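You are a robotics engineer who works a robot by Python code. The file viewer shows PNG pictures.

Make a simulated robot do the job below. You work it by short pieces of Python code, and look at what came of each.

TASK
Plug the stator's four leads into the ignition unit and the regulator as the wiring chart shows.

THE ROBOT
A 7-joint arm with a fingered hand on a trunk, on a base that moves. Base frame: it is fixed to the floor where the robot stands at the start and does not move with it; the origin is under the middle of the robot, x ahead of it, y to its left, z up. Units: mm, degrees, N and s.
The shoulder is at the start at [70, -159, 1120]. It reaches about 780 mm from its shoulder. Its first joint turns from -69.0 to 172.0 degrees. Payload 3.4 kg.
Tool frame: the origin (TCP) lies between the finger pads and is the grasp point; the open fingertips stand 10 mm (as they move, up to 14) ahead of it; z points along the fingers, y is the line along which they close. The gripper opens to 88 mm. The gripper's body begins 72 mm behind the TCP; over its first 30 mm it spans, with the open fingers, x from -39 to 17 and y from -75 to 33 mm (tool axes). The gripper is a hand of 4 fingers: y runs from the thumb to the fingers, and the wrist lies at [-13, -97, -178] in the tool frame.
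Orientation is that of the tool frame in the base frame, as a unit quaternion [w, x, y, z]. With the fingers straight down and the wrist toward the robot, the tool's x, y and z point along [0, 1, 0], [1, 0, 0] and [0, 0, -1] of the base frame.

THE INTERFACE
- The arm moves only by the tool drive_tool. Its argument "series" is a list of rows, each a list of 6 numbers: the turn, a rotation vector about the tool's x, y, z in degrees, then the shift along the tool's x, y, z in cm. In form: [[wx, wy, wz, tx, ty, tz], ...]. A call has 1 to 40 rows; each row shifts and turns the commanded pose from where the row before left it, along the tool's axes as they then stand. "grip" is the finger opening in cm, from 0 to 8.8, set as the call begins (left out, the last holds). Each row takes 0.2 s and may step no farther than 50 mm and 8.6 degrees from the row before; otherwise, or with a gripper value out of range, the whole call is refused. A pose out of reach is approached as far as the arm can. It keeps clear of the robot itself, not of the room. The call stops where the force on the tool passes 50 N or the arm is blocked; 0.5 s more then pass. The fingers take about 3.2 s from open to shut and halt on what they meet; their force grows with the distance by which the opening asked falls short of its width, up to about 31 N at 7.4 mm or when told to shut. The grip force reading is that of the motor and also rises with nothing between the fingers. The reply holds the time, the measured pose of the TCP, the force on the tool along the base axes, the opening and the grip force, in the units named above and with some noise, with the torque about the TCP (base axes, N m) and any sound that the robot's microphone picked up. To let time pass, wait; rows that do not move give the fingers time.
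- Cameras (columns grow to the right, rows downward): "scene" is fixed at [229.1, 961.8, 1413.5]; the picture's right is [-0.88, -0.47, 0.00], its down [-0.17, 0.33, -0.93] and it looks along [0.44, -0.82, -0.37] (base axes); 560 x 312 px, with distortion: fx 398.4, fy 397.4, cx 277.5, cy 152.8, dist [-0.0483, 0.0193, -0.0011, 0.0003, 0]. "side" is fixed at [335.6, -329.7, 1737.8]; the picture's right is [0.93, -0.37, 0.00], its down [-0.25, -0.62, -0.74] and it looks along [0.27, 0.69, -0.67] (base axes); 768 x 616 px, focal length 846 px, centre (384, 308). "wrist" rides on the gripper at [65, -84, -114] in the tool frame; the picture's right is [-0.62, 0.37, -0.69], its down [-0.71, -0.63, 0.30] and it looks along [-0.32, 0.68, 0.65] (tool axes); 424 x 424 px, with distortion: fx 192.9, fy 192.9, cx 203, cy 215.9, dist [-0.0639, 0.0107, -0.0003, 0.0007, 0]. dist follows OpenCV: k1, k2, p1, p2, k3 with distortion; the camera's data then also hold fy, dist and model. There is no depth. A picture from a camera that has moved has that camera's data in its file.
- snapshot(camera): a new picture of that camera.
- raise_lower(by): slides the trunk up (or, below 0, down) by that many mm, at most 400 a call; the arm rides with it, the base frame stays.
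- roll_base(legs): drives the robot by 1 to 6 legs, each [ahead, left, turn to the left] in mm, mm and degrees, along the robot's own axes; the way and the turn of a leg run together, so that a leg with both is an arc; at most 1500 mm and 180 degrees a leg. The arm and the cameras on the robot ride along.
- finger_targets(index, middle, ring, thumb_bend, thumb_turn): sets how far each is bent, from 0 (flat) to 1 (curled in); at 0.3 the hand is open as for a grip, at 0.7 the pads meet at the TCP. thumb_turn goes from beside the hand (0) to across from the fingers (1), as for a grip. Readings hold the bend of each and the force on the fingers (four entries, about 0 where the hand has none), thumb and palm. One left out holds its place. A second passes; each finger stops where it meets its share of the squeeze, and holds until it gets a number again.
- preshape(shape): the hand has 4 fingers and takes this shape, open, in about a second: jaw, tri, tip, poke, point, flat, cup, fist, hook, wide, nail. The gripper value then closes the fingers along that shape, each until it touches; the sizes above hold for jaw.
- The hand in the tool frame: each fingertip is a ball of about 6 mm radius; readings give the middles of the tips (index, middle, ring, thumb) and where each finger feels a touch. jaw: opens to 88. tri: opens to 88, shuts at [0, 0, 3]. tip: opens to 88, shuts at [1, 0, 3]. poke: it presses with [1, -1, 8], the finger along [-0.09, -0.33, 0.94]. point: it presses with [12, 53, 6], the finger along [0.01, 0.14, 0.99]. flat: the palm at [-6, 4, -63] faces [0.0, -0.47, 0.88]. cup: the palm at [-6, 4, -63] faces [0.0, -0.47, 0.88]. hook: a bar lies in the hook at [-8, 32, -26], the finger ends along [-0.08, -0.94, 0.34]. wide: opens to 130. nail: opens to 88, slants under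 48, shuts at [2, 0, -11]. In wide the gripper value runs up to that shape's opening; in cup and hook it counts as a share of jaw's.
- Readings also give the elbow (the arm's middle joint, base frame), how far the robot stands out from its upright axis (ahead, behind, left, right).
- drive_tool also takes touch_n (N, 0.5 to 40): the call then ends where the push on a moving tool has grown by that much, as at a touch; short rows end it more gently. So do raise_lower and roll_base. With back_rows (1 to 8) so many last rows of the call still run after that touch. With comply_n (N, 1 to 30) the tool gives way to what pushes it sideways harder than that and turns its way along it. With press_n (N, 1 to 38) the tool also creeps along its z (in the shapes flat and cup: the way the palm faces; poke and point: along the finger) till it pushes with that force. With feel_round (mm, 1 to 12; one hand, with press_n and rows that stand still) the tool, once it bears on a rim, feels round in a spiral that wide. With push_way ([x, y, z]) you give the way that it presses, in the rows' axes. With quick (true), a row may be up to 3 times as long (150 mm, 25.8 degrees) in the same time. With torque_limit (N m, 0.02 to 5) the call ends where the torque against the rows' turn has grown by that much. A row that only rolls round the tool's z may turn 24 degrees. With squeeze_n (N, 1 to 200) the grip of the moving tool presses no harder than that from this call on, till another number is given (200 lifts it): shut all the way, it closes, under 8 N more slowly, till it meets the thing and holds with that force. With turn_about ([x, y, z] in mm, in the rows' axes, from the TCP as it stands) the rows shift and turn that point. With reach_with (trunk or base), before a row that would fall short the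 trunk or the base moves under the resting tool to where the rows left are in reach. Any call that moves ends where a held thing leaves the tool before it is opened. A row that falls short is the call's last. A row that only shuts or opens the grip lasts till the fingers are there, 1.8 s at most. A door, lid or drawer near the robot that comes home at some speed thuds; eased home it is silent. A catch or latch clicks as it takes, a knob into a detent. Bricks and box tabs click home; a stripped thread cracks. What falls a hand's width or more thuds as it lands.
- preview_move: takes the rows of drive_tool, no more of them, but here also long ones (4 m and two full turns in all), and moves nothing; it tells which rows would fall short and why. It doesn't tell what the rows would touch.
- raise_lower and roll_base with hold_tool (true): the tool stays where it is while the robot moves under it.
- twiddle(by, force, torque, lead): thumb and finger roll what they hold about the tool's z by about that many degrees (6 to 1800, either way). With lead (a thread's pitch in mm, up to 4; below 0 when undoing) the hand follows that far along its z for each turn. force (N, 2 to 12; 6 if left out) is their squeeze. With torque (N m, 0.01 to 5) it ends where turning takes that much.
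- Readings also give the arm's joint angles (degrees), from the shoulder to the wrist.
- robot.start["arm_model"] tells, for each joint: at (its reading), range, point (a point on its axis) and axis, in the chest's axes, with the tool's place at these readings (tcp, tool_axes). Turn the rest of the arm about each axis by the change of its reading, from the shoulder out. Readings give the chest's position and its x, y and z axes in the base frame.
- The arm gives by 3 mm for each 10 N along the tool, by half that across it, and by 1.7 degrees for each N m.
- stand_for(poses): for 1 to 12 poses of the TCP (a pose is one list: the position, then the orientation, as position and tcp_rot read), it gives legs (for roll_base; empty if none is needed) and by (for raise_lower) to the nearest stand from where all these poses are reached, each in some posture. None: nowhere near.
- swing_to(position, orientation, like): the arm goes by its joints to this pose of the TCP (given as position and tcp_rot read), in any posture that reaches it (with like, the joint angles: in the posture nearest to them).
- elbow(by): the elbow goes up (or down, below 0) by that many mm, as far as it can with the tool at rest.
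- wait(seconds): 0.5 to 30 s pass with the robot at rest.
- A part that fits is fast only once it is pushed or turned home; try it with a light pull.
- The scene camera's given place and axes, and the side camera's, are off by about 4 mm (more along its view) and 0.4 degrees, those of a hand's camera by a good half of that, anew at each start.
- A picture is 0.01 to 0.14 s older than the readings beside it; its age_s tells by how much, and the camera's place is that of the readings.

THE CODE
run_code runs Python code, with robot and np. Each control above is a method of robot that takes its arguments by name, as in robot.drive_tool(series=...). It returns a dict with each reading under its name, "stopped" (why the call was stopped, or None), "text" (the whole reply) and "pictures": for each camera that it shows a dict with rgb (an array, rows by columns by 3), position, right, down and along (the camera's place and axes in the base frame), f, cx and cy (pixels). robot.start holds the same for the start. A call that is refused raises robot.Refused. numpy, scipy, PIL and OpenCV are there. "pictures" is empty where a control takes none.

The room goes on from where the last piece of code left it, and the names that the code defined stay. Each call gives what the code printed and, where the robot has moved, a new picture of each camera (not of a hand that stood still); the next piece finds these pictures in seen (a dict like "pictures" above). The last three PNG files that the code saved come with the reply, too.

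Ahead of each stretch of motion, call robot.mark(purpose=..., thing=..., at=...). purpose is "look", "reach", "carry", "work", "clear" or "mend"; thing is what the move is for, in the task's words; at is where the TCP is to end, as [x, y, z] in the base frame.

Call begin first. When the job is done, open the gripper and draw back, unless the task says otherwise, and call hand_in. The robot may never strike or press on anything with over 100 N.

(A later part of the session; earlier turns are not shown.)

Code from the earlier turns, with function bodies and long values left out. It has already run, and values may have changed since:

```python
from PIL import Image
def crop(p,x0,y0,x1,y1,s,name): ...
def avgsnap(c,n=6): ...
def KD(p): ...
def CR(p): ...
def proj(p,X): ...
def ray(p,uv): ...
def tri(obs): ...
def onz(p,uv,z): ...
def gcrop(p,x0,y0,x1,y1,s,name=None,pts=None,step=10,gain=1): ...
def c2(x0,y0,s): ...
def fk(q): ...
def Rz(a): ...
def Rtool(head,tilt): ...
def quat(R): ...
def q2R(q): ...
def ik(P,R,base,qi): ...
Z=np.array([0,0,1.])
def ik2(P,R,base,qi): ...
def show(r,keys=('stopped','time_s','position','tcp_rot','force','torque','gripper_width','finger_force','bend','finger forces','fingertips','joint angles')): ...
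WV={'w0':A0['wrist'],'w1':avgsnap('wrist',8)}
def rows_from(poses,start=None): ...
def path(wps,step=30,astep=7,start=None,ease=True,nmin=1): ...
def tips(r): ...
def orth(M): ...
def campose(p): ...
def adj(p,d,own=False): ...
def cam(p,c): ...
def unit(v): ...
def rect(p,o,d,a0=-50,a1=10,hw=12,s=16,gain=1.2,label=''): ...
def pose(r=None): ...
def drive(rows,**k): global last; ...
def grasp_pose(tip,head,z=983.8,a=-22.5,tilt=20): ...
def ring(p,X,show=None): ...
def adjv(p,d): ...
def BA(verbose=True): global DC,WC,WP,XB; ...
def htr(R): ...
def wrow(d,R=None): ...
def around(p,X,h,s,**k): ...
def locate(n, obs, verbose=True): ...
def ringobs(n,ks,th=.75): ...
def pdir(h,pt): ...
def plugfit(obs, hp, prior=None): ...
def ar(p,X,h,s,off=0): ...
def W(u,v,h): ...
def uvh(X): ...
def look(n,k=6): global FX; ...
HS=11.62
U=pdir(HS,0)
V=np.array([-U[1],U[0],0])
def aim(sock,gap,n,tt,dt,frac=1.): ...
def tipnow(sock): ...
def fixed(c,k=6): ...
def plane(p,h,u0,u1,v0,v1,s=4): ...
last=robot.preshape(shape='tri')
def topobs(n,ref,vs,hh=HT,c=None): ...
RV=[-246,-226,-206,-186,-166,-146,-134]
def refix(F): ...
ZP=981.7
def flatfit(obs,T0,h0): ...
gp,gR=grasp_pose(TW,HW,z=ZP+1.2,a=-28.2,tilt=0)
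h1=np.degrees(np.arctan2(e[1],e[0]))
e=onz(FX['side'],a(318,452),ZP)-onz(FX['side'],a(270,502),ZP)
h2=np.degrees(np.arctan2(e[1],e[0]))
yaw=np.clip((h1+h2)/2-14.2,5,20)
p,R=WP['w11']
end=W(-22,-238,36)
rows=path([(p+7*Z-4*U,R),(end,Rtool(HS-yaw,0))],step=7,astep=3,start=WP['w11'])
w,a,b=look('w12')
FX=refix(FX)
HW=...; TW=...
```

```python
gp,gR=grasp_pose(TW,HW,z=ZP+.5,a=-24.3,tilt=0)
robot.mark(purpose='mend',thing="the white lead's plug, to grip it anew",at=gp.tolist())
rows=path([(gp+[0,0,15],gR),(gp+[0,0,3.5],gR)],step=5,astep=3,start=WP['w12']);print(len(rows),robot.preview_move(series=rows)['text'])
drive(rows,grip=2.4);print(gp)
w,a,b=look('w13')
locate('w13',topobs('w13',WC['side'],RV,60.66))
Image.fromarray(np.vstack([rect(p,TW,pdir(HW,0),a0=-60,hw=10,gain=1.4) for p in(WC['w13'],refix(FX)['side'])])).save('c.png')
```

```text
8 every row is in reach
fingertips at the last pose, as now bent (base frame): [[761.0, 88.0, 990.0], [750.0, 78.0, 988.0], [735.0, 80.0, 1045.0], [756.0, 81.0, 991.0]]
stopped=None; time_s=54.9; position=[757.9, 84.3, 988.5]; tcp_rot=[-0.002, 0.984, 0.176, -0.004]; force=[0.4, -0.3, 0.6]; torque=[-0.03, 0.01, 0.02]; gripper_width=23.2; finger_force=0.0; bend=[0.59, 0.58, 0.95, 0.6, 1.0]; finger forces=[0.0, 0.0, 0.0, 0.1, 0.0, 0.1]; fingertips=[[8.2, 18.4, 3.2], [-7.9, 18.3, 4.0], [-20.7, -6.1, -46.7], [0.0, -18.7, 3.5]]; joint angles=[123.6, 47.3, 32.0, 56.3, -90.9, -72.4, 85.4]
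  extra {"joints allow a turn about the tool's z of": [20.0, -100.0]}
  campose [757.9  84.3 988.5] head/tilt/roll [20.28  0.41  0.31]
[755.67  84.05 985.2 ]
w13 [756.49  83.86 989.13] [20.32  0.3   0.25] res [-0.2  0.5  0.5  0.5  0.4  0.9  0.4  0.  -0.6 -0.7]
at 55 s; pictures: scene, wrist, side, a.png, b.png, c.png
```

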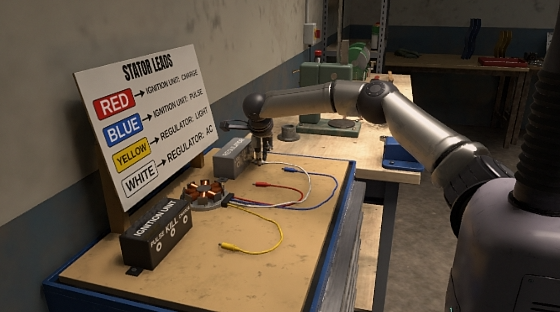

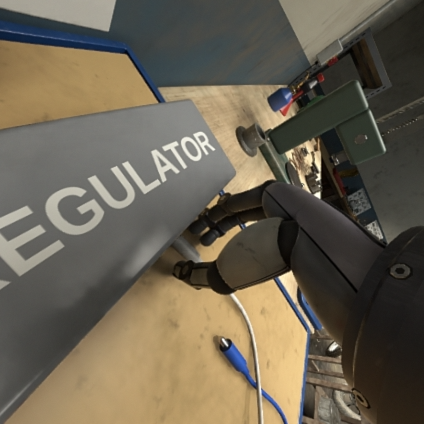

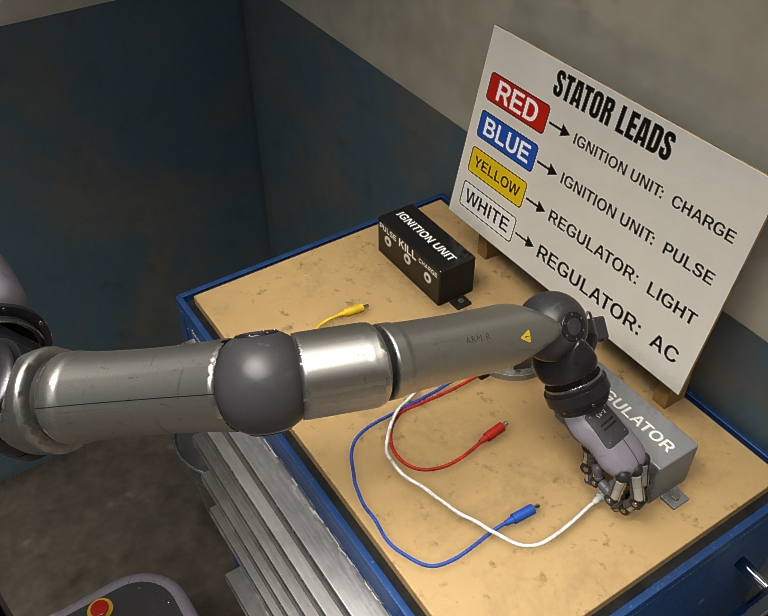

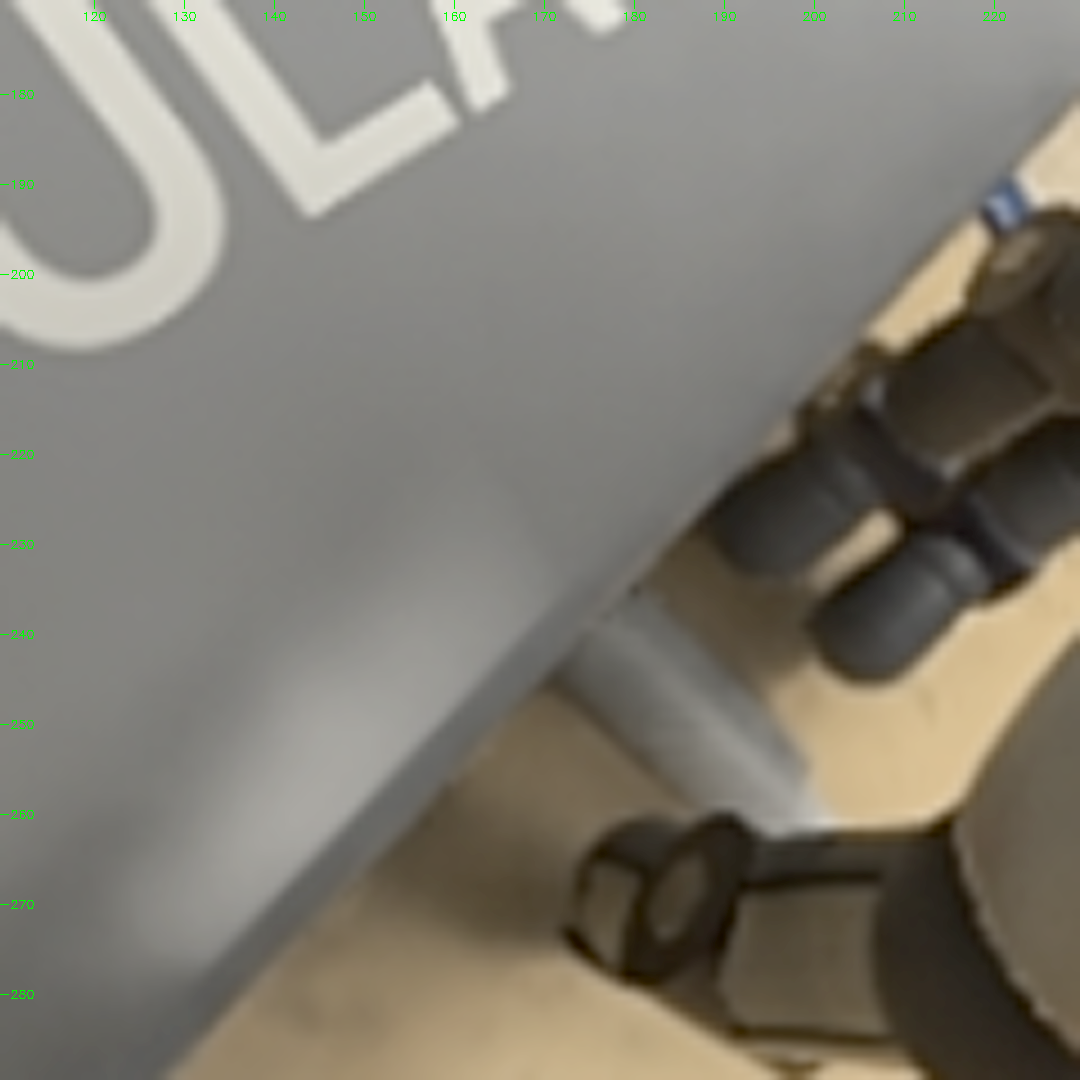

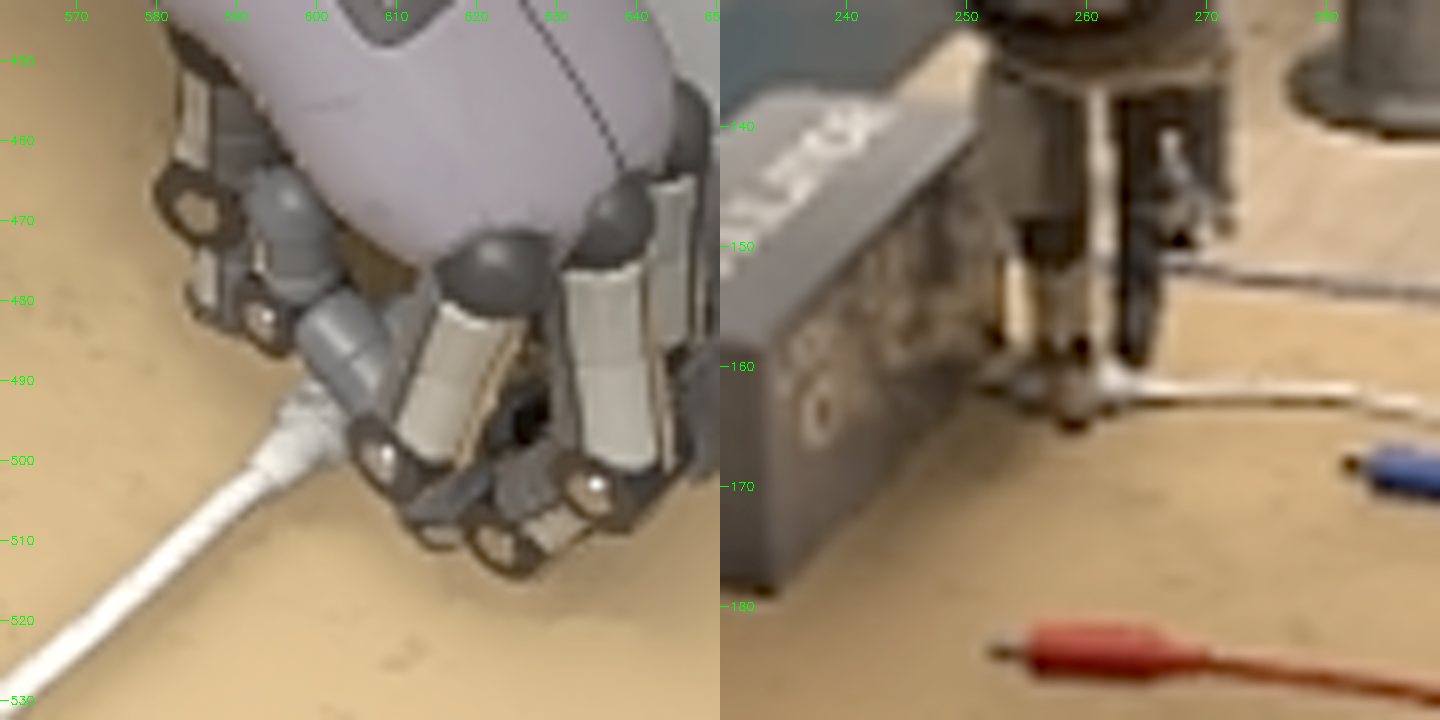

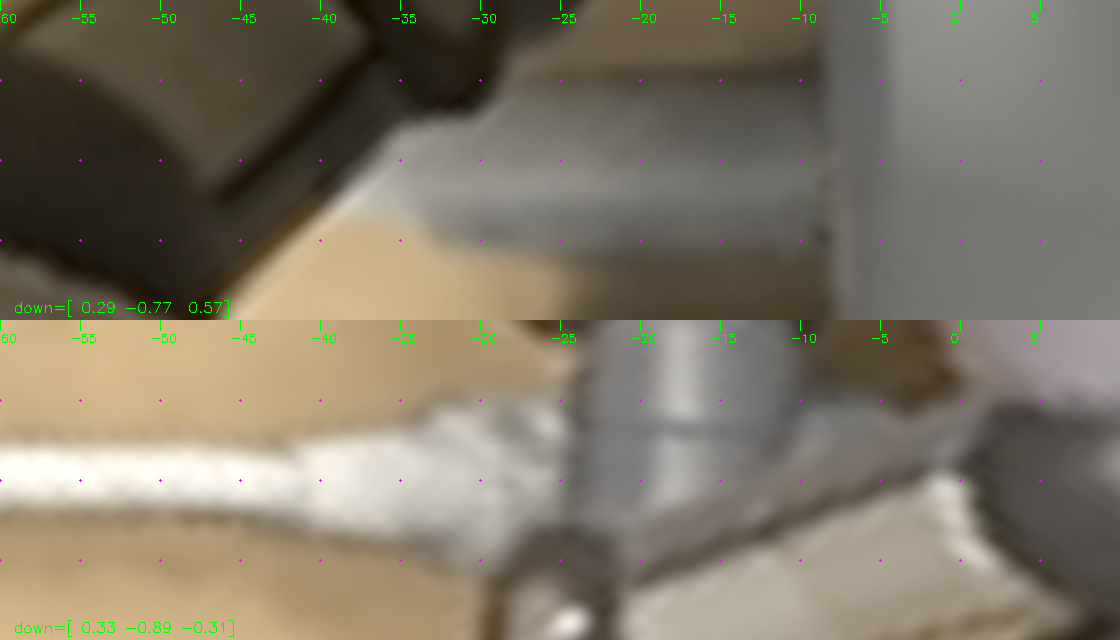

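```python
drive([wrow([-.3,0,-1.5]),wrow([0,0,-1.0]),[0]*6,[0]*6],press_n=4)
drive([[0]*6],grip=0,squeeze_n=12,press_n=4)
w,a,b=look('w14')
locate('w14',topobs('w14',WC['side'],RV,60.66))
```

```text
stopped=None; time_s=56.1; position=[757.1, 84.8, 984.5]; tcp_rot=[-0.001, 0.984, 0.177, -0.002]; force=[1.1, -0.1, 4.8]; torque=[-0.08, -0.03, 0.0]; gripper_width=26.4; finger_force=0.1; bend=[0.59, 0.59, 0.95, 0.57, 1.0]; finger forces=[1.1, 3.5, 0.1, 0.1, 0.1, 0.1]; fingertips=[[7.7, 18.2, 3.2], [-7.9, 18.2, 3.0], [-20.7, -6.1, -46.7], [0.4, -19.2, 1.9]]; joint angles=[123.1, 47.3, 31.7, 56.3, -90.9, -71.7, 85.8]
  extra {'mean force': [0.67, -0.26, 3.94], 'touch': [[10.1, 19.1, 10.2], [-9.9, 16.0, 10.1], None, None], "joints allow a turn about the tool's z of": [30.0, -100.0]}
  campose [757.1  84.8 984.5] head/tilt/roll [20.39  0.21  0.15]
stopped=None; time_s=58.1; position=[757.5, 85.2, 985.9]; tcp_rot=[-0.002, 0.984, 0.177, -0.001]; force=[-0.8, 1.0, 2.1]; torque=[-0.01, 0.04, -0.02]; gripper_width=4.1; finger_force=12.0; bend=[0.68, 0.7, 0.99, 0.66, 1.0]; finger forces=[6.4, 6.8, 0.0, 0.1, 13.9, 0.0]; fingertips=[[6.8, 7.1, 4.0], [-7.6, 6.4, 3.2], [-21.0, -5.1, -52.1], [0.0, -12.3, 2.9]]; joint angles=[123.4, 47.3, 31.6, 56.8, -91.0, -71.7, 86.0]
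  extra {'touch': [[6.2, 4.4, 4.5], [-8.0, 3.1, 4.1], None, [-0.2, -7.9, 3.5]], "joints allow a turn about the tool's z of": [20.0, -100.0]}
  campose [757.5  85.2 985.9] head/tilt/roll [20.39  0.07  0.25]
w14 [755.98  84.58 985.04] [20.37  0.12  0.14] res [-0.2  0.3  0.1  0.2 -0.   0.2 -0.1  0.1  0.1 -0. ]
at 58 s; pictures: scene, wrist, side, a.png, b.png
```

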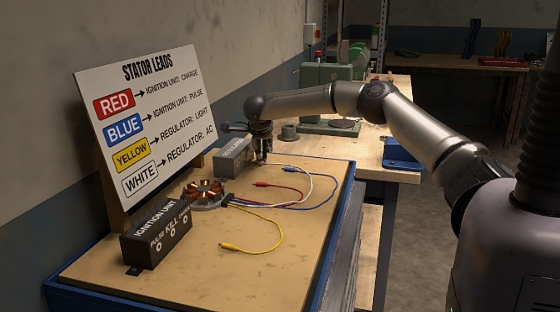

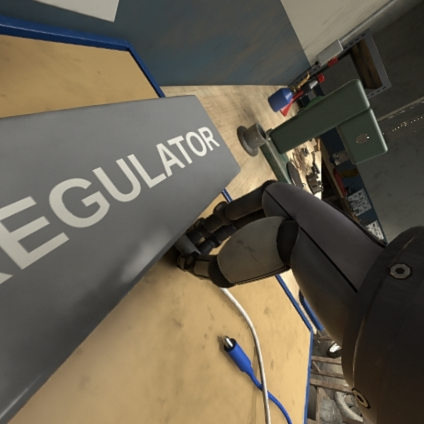

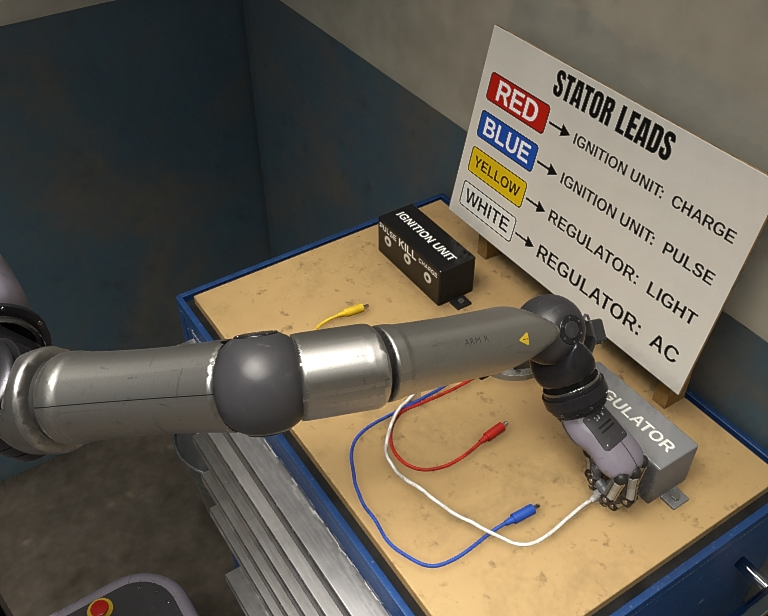

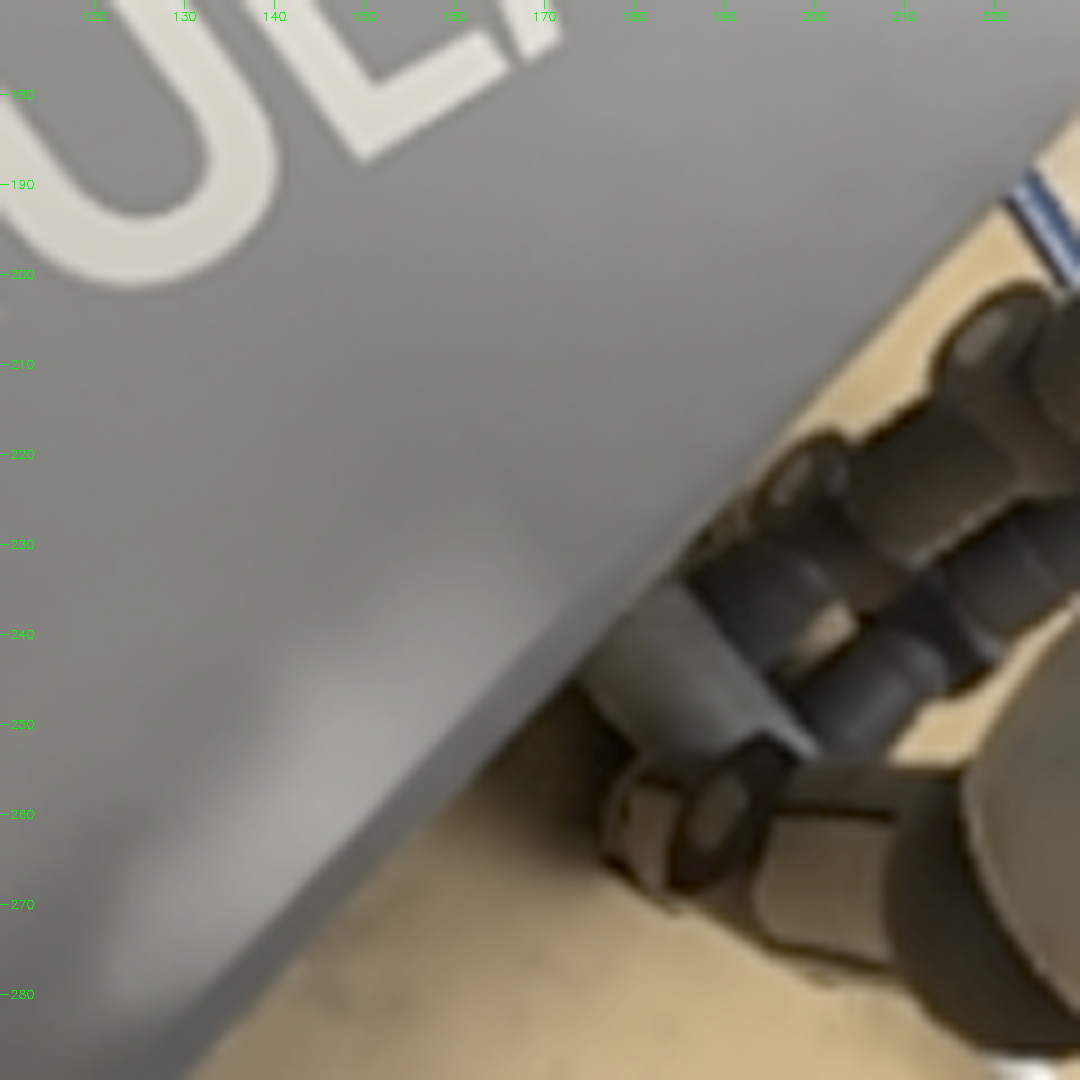

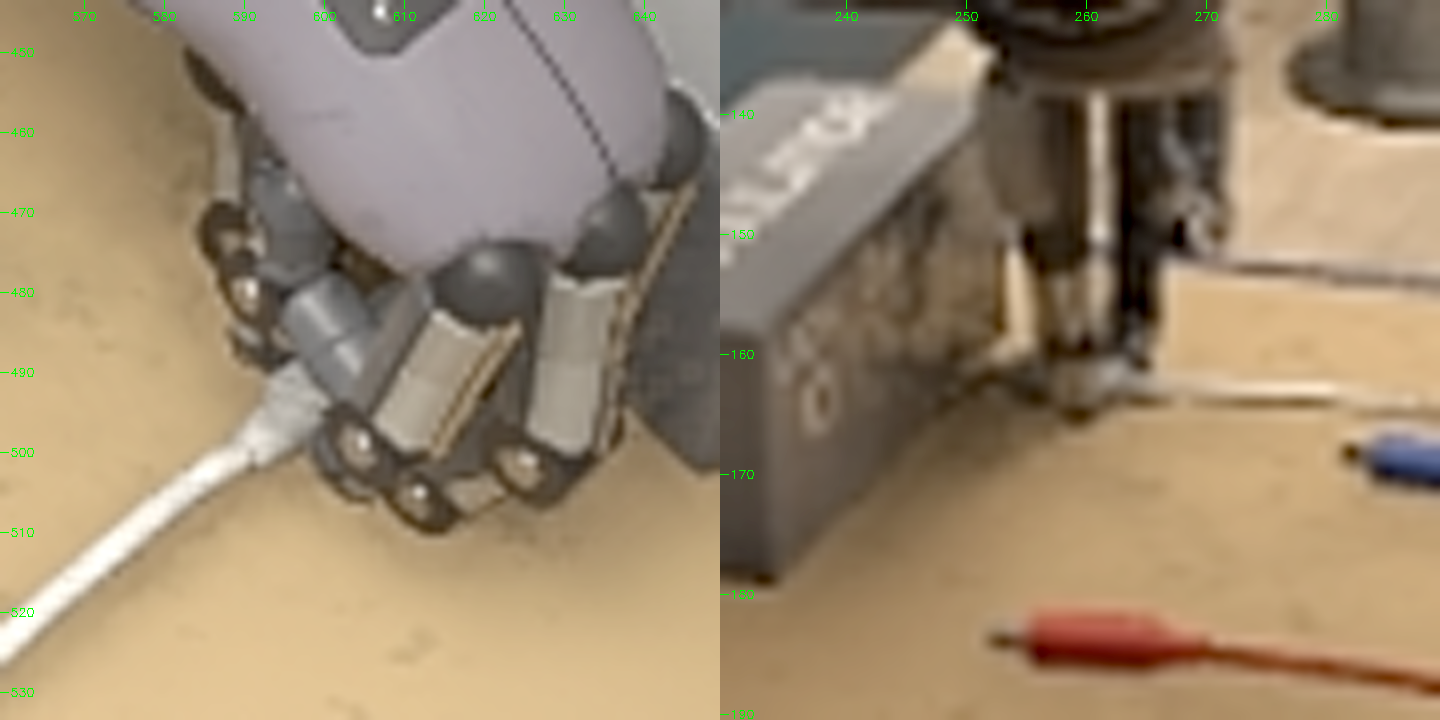

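```python
p,R=WP['w14'];end=W(-15,-238,36.5)
robot.mark(purpose='carry',thing="the white lead's plug, to the regulator's AC socket",at=end.tolist())
rows=path([(p+8*Z-1*U,R),(end,Rtool(HS+4,0))],step=6,astep=3,start=WP['w14'])
drive(rows)
w,a,b=look('w15')
locate('w15',topobs('w15',WC['side'],RV,60.66))
```

```text
stopped=None; time_s=60.2; position=[742.6, 72.5, 1011.6]; tcp_rot=[0.0, 0.99, 0.139, -0.001]; force=[0.1, 0.9, 0.5]; torque=[-0.03, 0.03, -0.01]; gripper_width=4.2; finger_force=12.0; bend=[0.69, 0.7, 1.0, 0.66, 1.0]; finger forces=[5.6, 6.0, 0.0, 0.0, 11.8, 0.0]; fingertips=[[7.8, 6.7, 2.9], [-7.6, 6.6, 4.0], [-20.9, -4.3, -55.1], [0.0, -12.3, 2.9]]; joint angles=[128.2, 48.3, 29.7, 58.0, -90.8, -76.3, 87.6]
  extra {'touch': [[8.2, 4.0, 3.8], [-8.5, 3.2, 3.6], None, [-0.7, -7.5, 4.1]], "joints allow a turn about the tool's z of": [30.0, -110.0]}
  campose [ 742.6   72.5 1011.6] head/tilt/roll [15.98  0.11  0.02]
w15 [ 741.85   72.37 1010.66] [15.94  0.05  0.03] res [ 0.1  0.3 -0.   0.3 -0.3  0.3  0.3 -0.2]
at 60 s; pictures: scene, wrist, side, a.png, b.png
```

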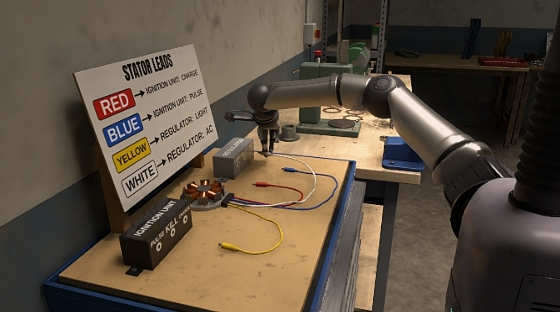

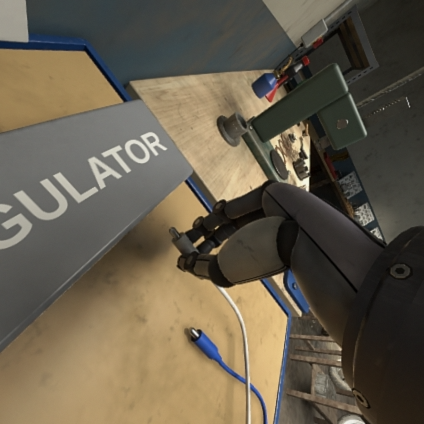

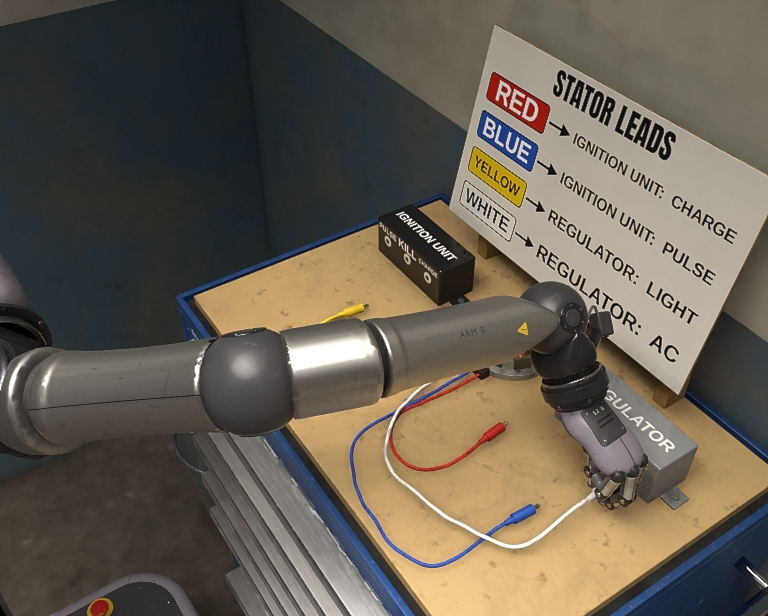

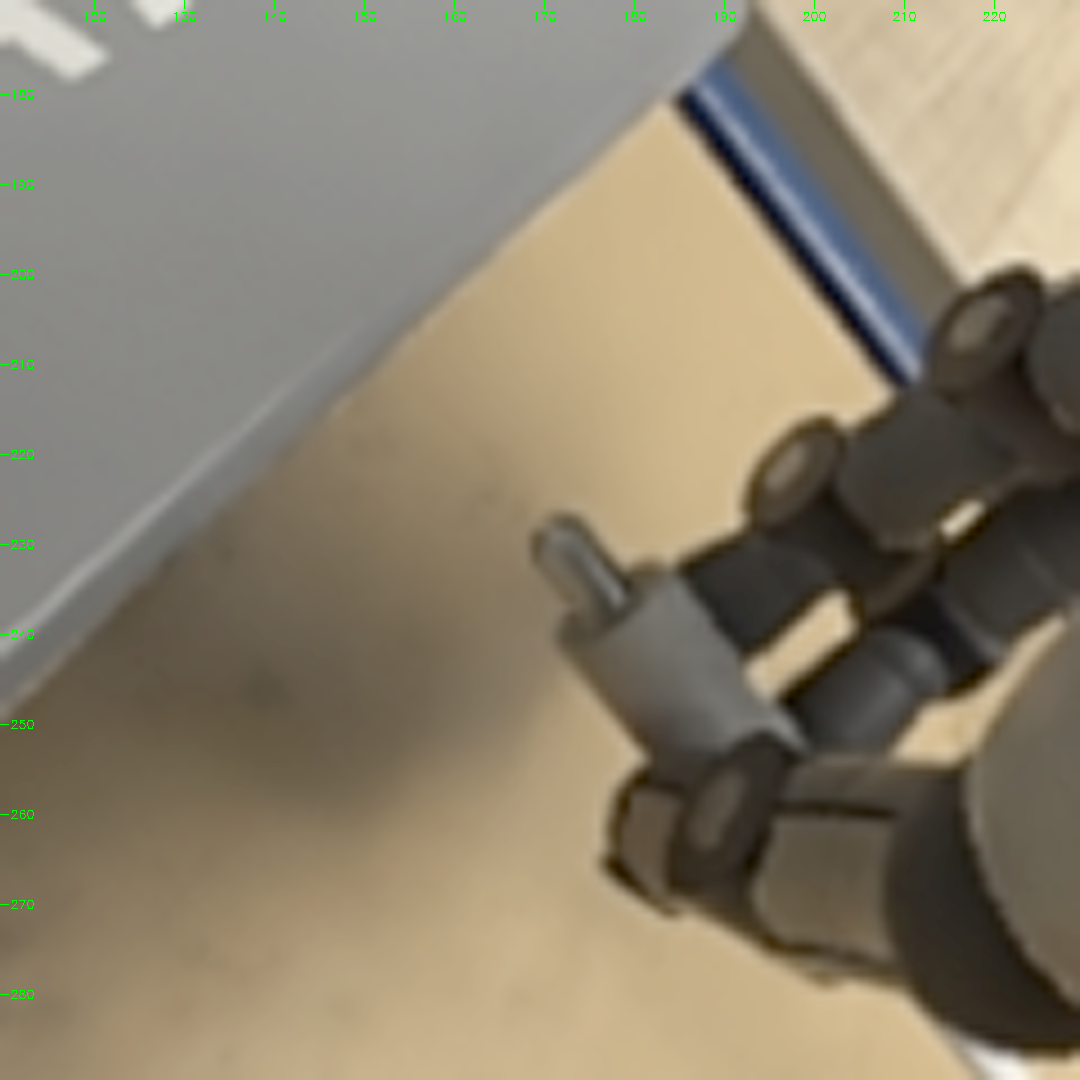

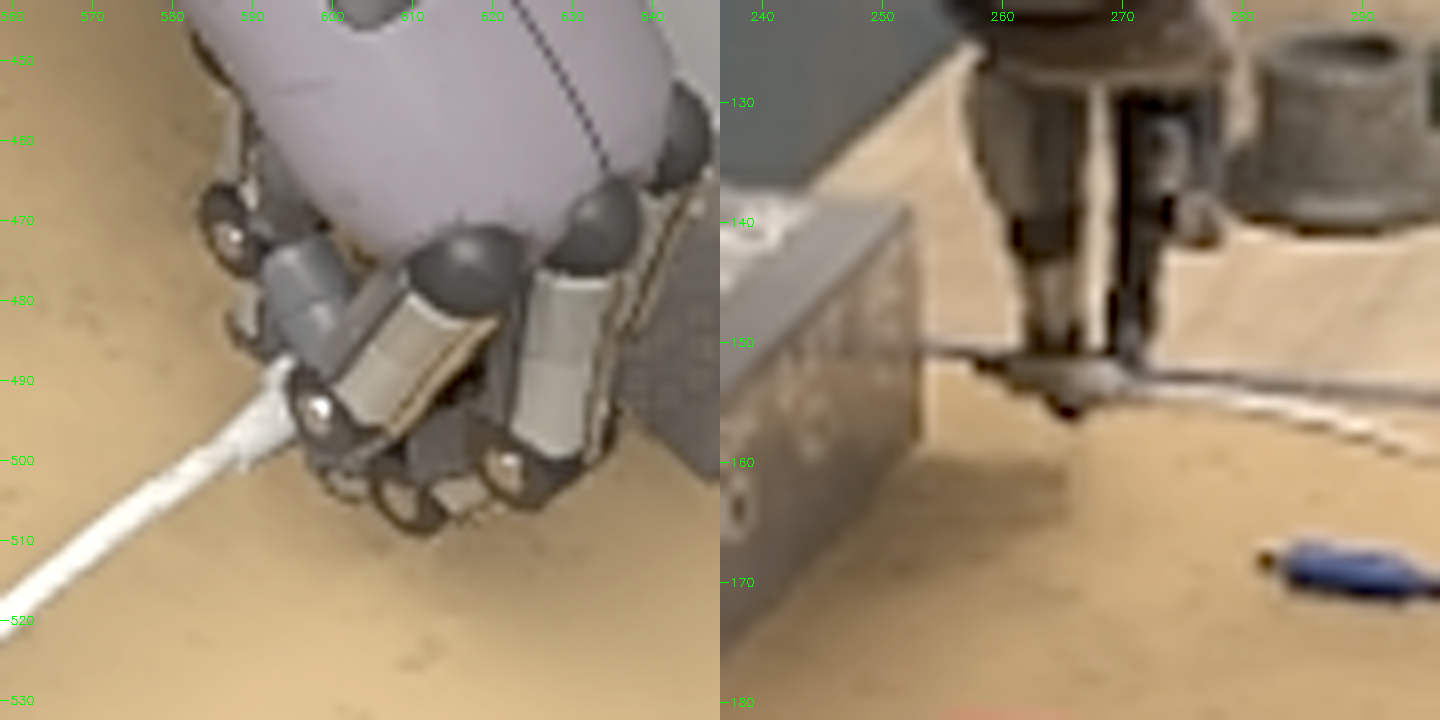

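```python
FX=refix(FX)
T,d,tt,dt=plugfit([(WC['w15'],0,w(562,543),.3,.5),(WC['w15'],-6.7,w(616,604),.3,.5),(FX['side'],-43,a(222,459),.4,1),(FX['scene'],0,b(985,366),.6,.8),(FX['scene'],-43,b(1150,388),.8,2)],WP['w15'],prior=([0,-1.9,3.6],.5))
print('tip',uvh(T),'socket',uvh(XB['AC']))
Image.fromarray(np.vstack([rect(p,T,d,a0=-60,hw=10,gain=1.4) for p in(WC['w15'],FX['side'],FX['scene'])])).save('a.png')
Image.fromarray(np.hstack([gcrop(WV[n],160,220,215,280,12,gain=1.7) for n in('w14','w15')])).save('b.png')
```

```text
tip [ 764.36   79.16 1008.06] head,pitch [12.29  2.45] sd [0.29 0.74 0.95 1.06 2.07] 
 in tool: tip [23.51 -0.35  2.57] dir [0.997, 0.064, -0.044] axis at pinch [ 2.13 -1.72  3.51] a -21.4 res [-0.5 -0.8  0.6  0.5 -0.   1.2  0.5 -0.2  0.5 -0.6 -0.   0.1  0.  -0.1  0.1]
tip [   8.81 -236.97   31.06] socket [  33.29 -238.03   32.68]
at 60 s; pictures: a.png, b.png
```

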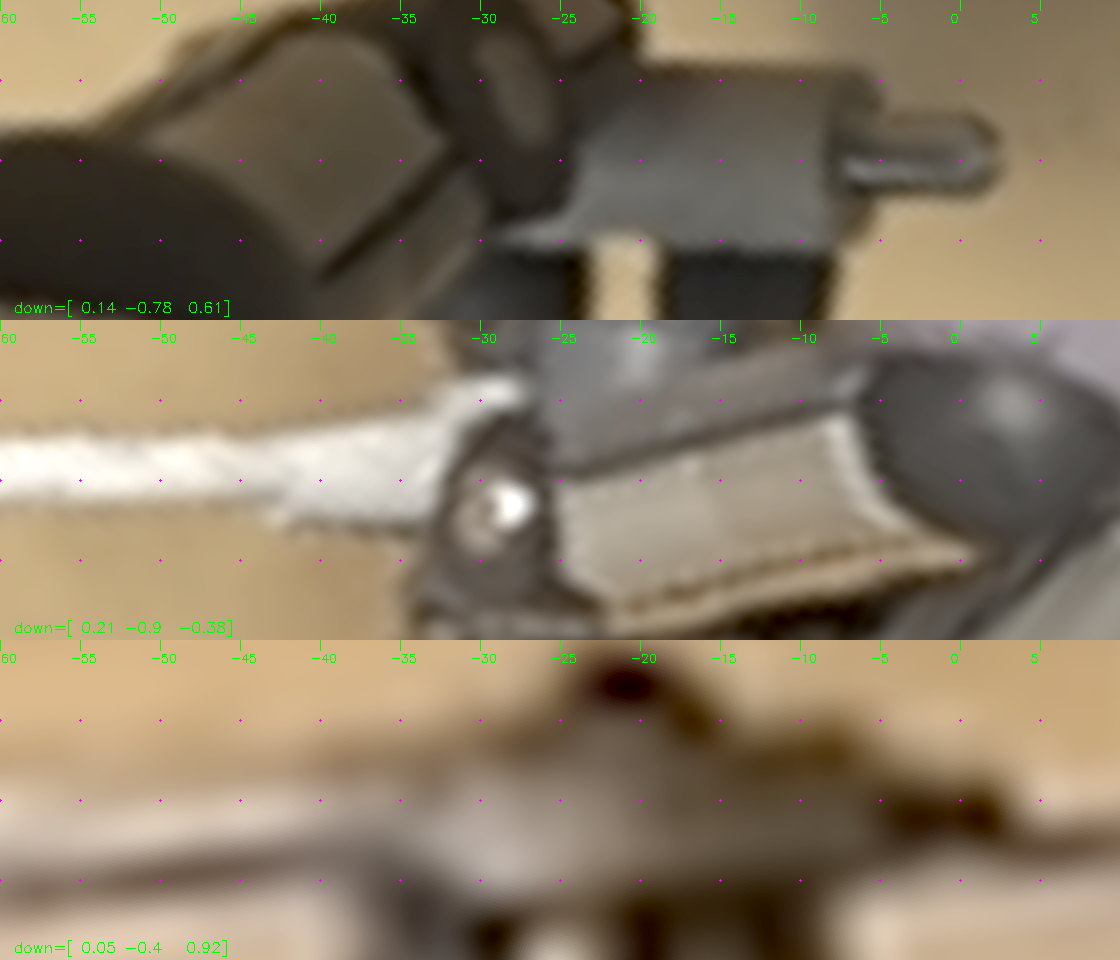

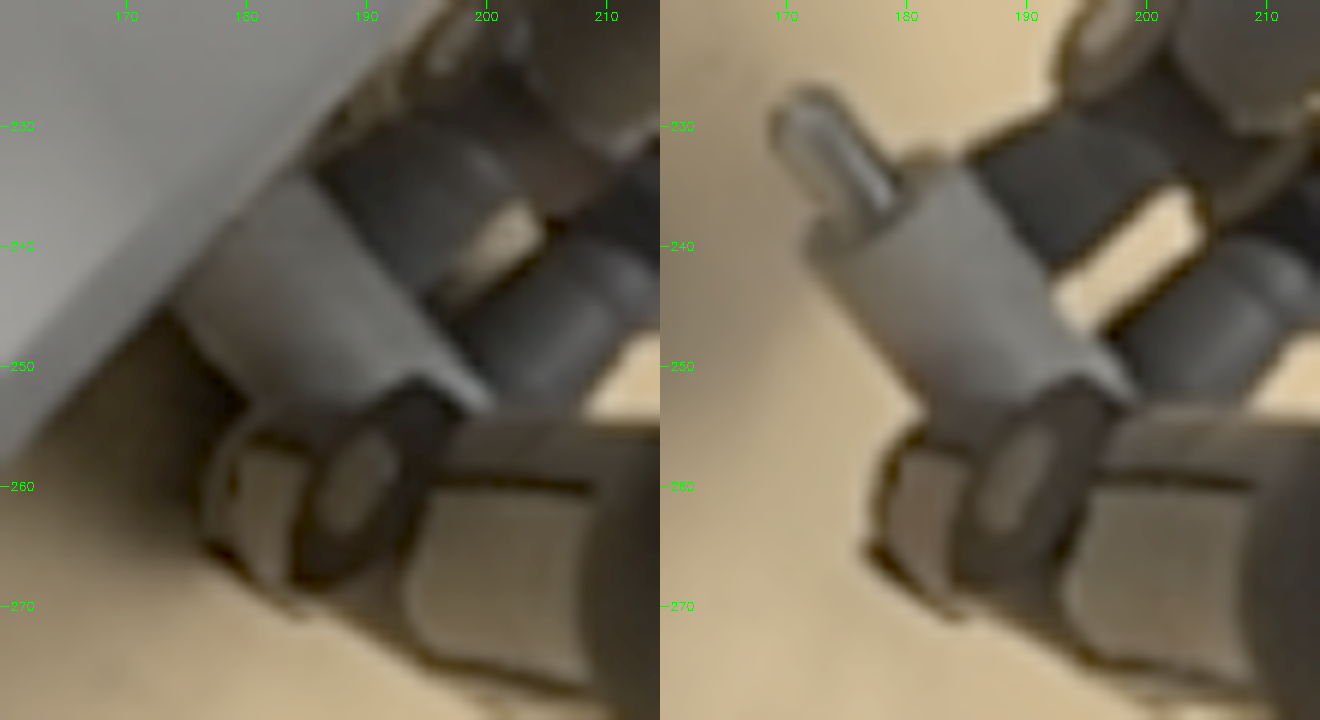

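```python
tt=np.array([23.4,-.1,3.1])
def where(sock,n,vs=None):
    locate(n,topobs(n,WC['side'],RV if sock in('AC','LIGHT') else IV,60.66),verbose=False)
    p,R=WP[n];e=np.array([U,V,Z])@(p+R@tt-XB[sock]);F=np.array([U,V,Z])@np.array(last.get('mean force',last['force']))
    print('  by picture: pin depth %.1f (9 = home), off v %.1f h %.1f; force uvh'%(e[0]+2.3,e[1],e[2]),F,htr(R));return e
R2=Rtool(HS+2.5,0.5);p2=XB['AC']-5.3*U-R2@tt
robot.mark(purpose='work',thing="the white lead's plug, into the regulator's AC socket",at=(p2+12*U).tolist())
drive(path([(p2,R2)],step=6,start=WP['w15']))
w,a,b=look('w16');e=where('AC','w16')
```

```text
stopped=None; time_s=61.3; position=[761.4, 77.0, 1014.3]; tcp_rot=[-0.001, 0.992, 0.124, 0.003]; force=[0.1, 0.2, 0.9]; torque=[0.03, -0.04, 0.0]; gripper_width=4.2; finger_force=11.9; bend=[0.69, 0.7, 1.0, 0.66, 1.0]; finger forces=[5.7, 6.0, 0.0, 0.1, 11.6, 0.0]; fingertips=[[7.8, 6.7, 2.9], [-7.6, 6.6, 4.0], [-20.9, -4.3, -55.1], [0.0, -12.3, 2.9]]; joint angles=[122.4, 43.5, 31.7, 48.2, -87.0, -76.4, 85.2]
  extra {'touch': [[8.4, 4.1, 3.7], [-8.1, 3.2, 3.7], None, [-0.6, -8.5, 3.8]], "joints allow a turn about the tool's z of": [20.0, -110.0]}
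  campose [ 761.4   77.  1014.3] head/tilt/roll [14.25 -0.36  0.07]
  by picture: pin depth -3.5 (9 = home), off v 0.7 h 0.8; force uvh [0.14 0.18 0.9 ] [14.22 -0.44  0.01]
at 61 s; pictures: scene, wrist, side, a.png, b.png
```

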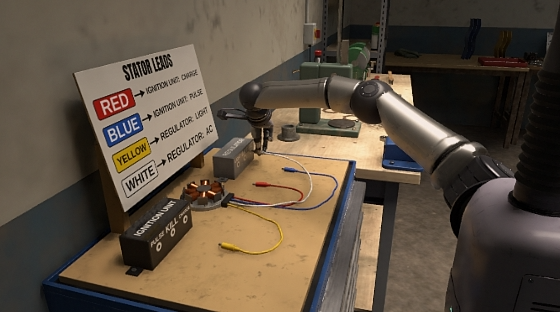

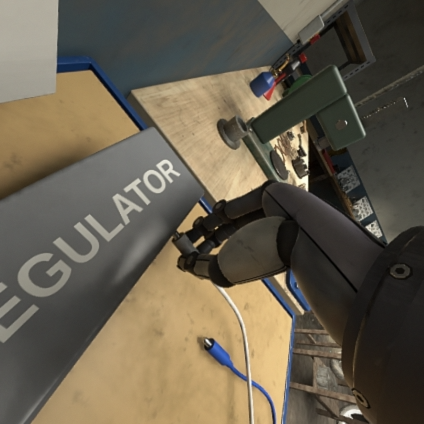

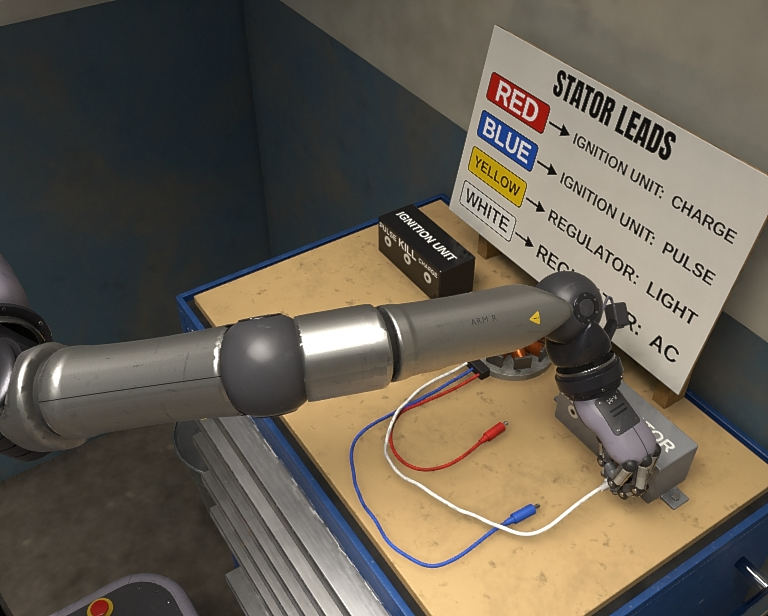

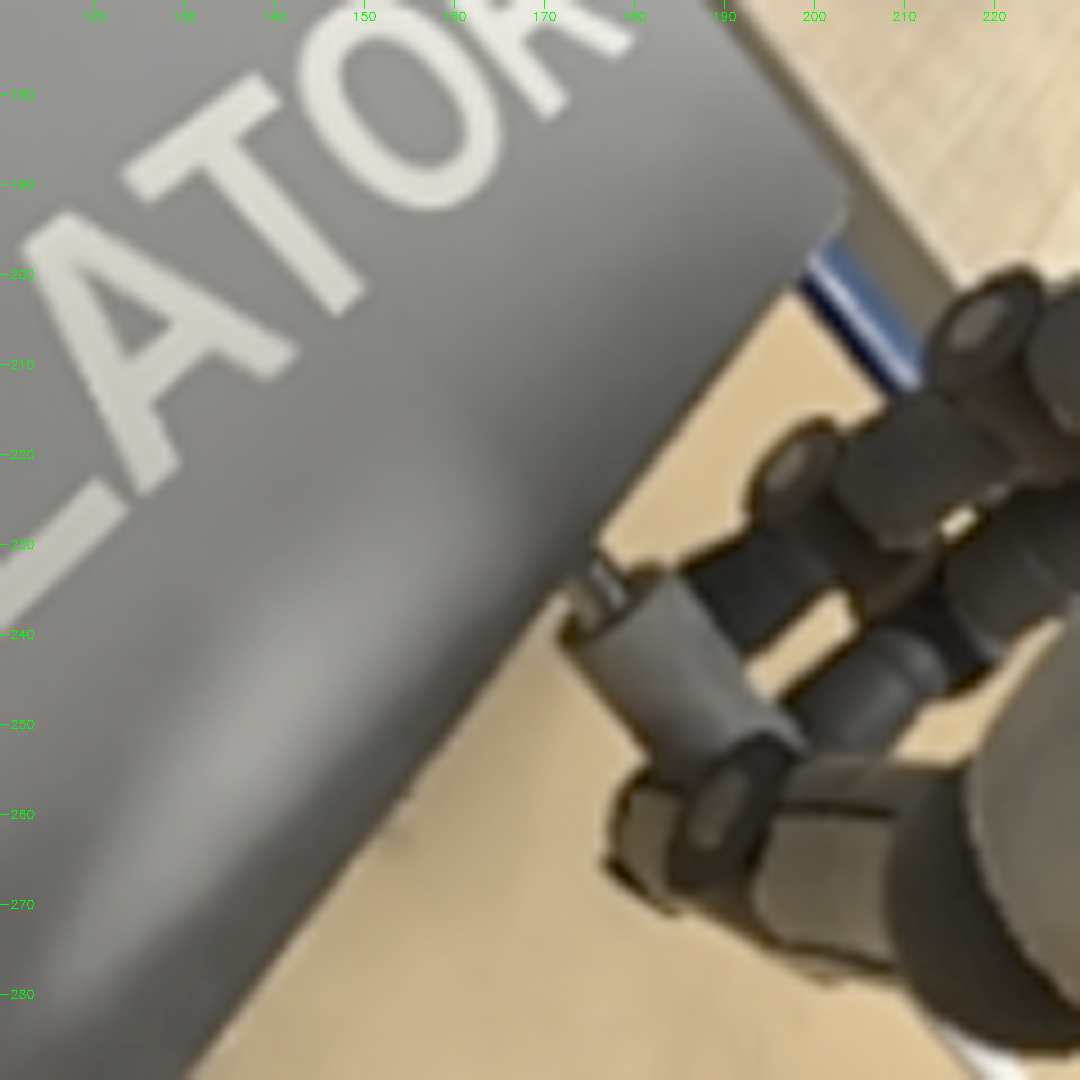

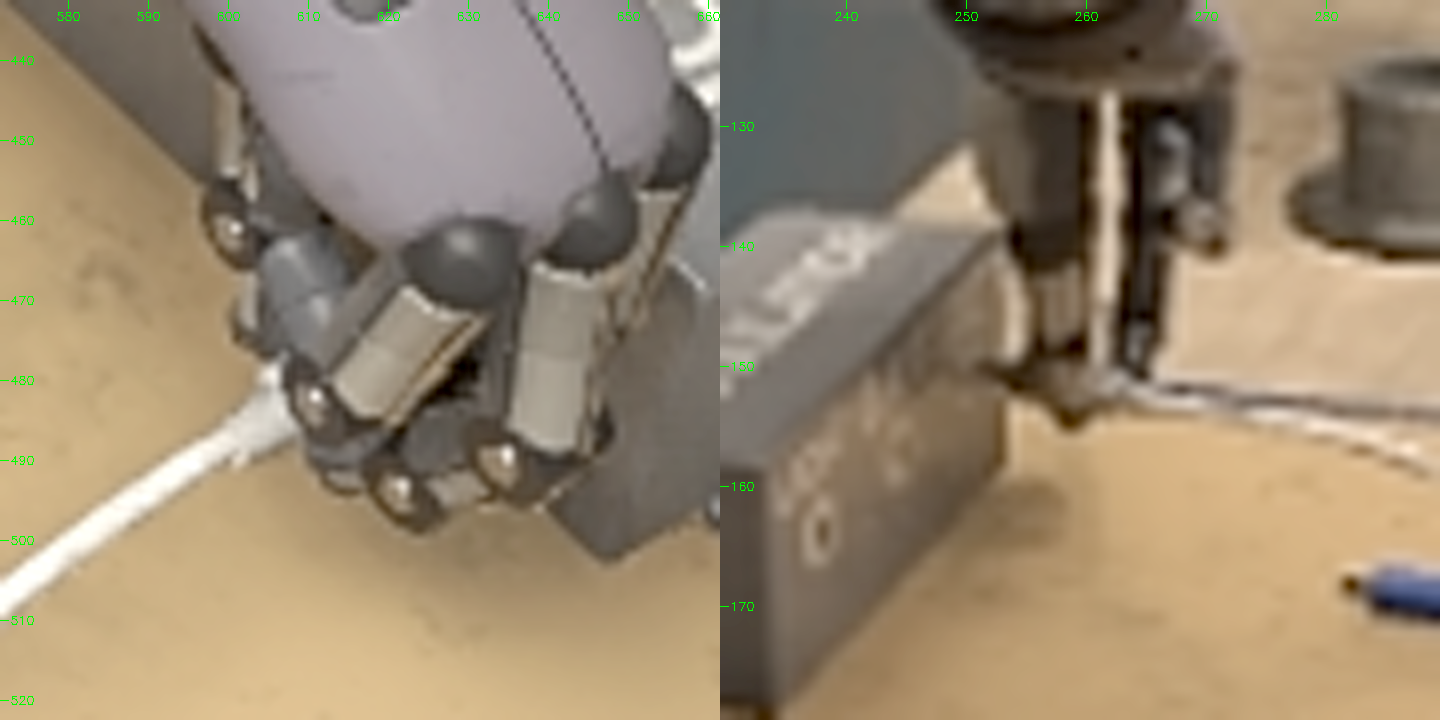

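```python
c=-e[1]*V-e[2]*Z
drive([wrow(U+c*.4)]*2+[wrow(.9*U)]*5+[[0]*6]*3,touch_n=3)
w,a,b=look('w17');e=where('AC','w17')
def strip(ns,name='a.png'): Image.fromarray(np.hstack([gcrop(WV[n],160,215,215,280,9,gain=1.8) for n in ns])).save(name)
strip(['w15','w16','w17'])
```

```text
stopped=stopped in row 8: the force on the tool changed by as much as was asked; the commanded pose now lies on the row's line, as far along as the tool got; time_s=63.4; position=[765.4, 76.2, 1011.5]; tcp_rot=[0.0, 0.992, 0.124, 0.003]; force=[-1.8, -0.3, 0.2]; torque=[0.01, 0.01, 0.01]; gripper_width=4.2; finger_force=11.9; bend=[0.68, 0.7, 1.0, 0.66, 1.0]; finger forces=[5.3, 6.9, 0.0, 0.0, 11.4, 0.0]; fingertips=[[7.7, 6.8, 2.3], [-7.6, 6.6, 4.0], [-20.9, -4.3, -55.1], [0.0, -12.3, 2.9]]; joint angles=[120.3, 42.3, 32.2, 45.0, -86.0, -76.1, 83.8]
  extra {'touch': [[6.8, 4.2, 3.9], [-7.4, 2.0, 3.8], None, [-1.6, -7.8, 4.1]], "joints allow a turn about the tool's z of": [10.0, -100.0], 'stopped in row 8': "the force on the tool changed by as much as was asked; the commanded pose now lies on the row's line, as far along as the tool got"}
  campose [ 765.4   76.2 1011.5] head/tilt/roll [14.25 -0.34 -0.04]
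  by picture: pin depth 1.4 (9 = home), off v -0.6 h -0.6; force uvh [-1.82  0.07  0.2 ] [14.15 -0.36 -0.1 ]
at 63 s; pictures: scene, wrist, side, b.png, a.png
```

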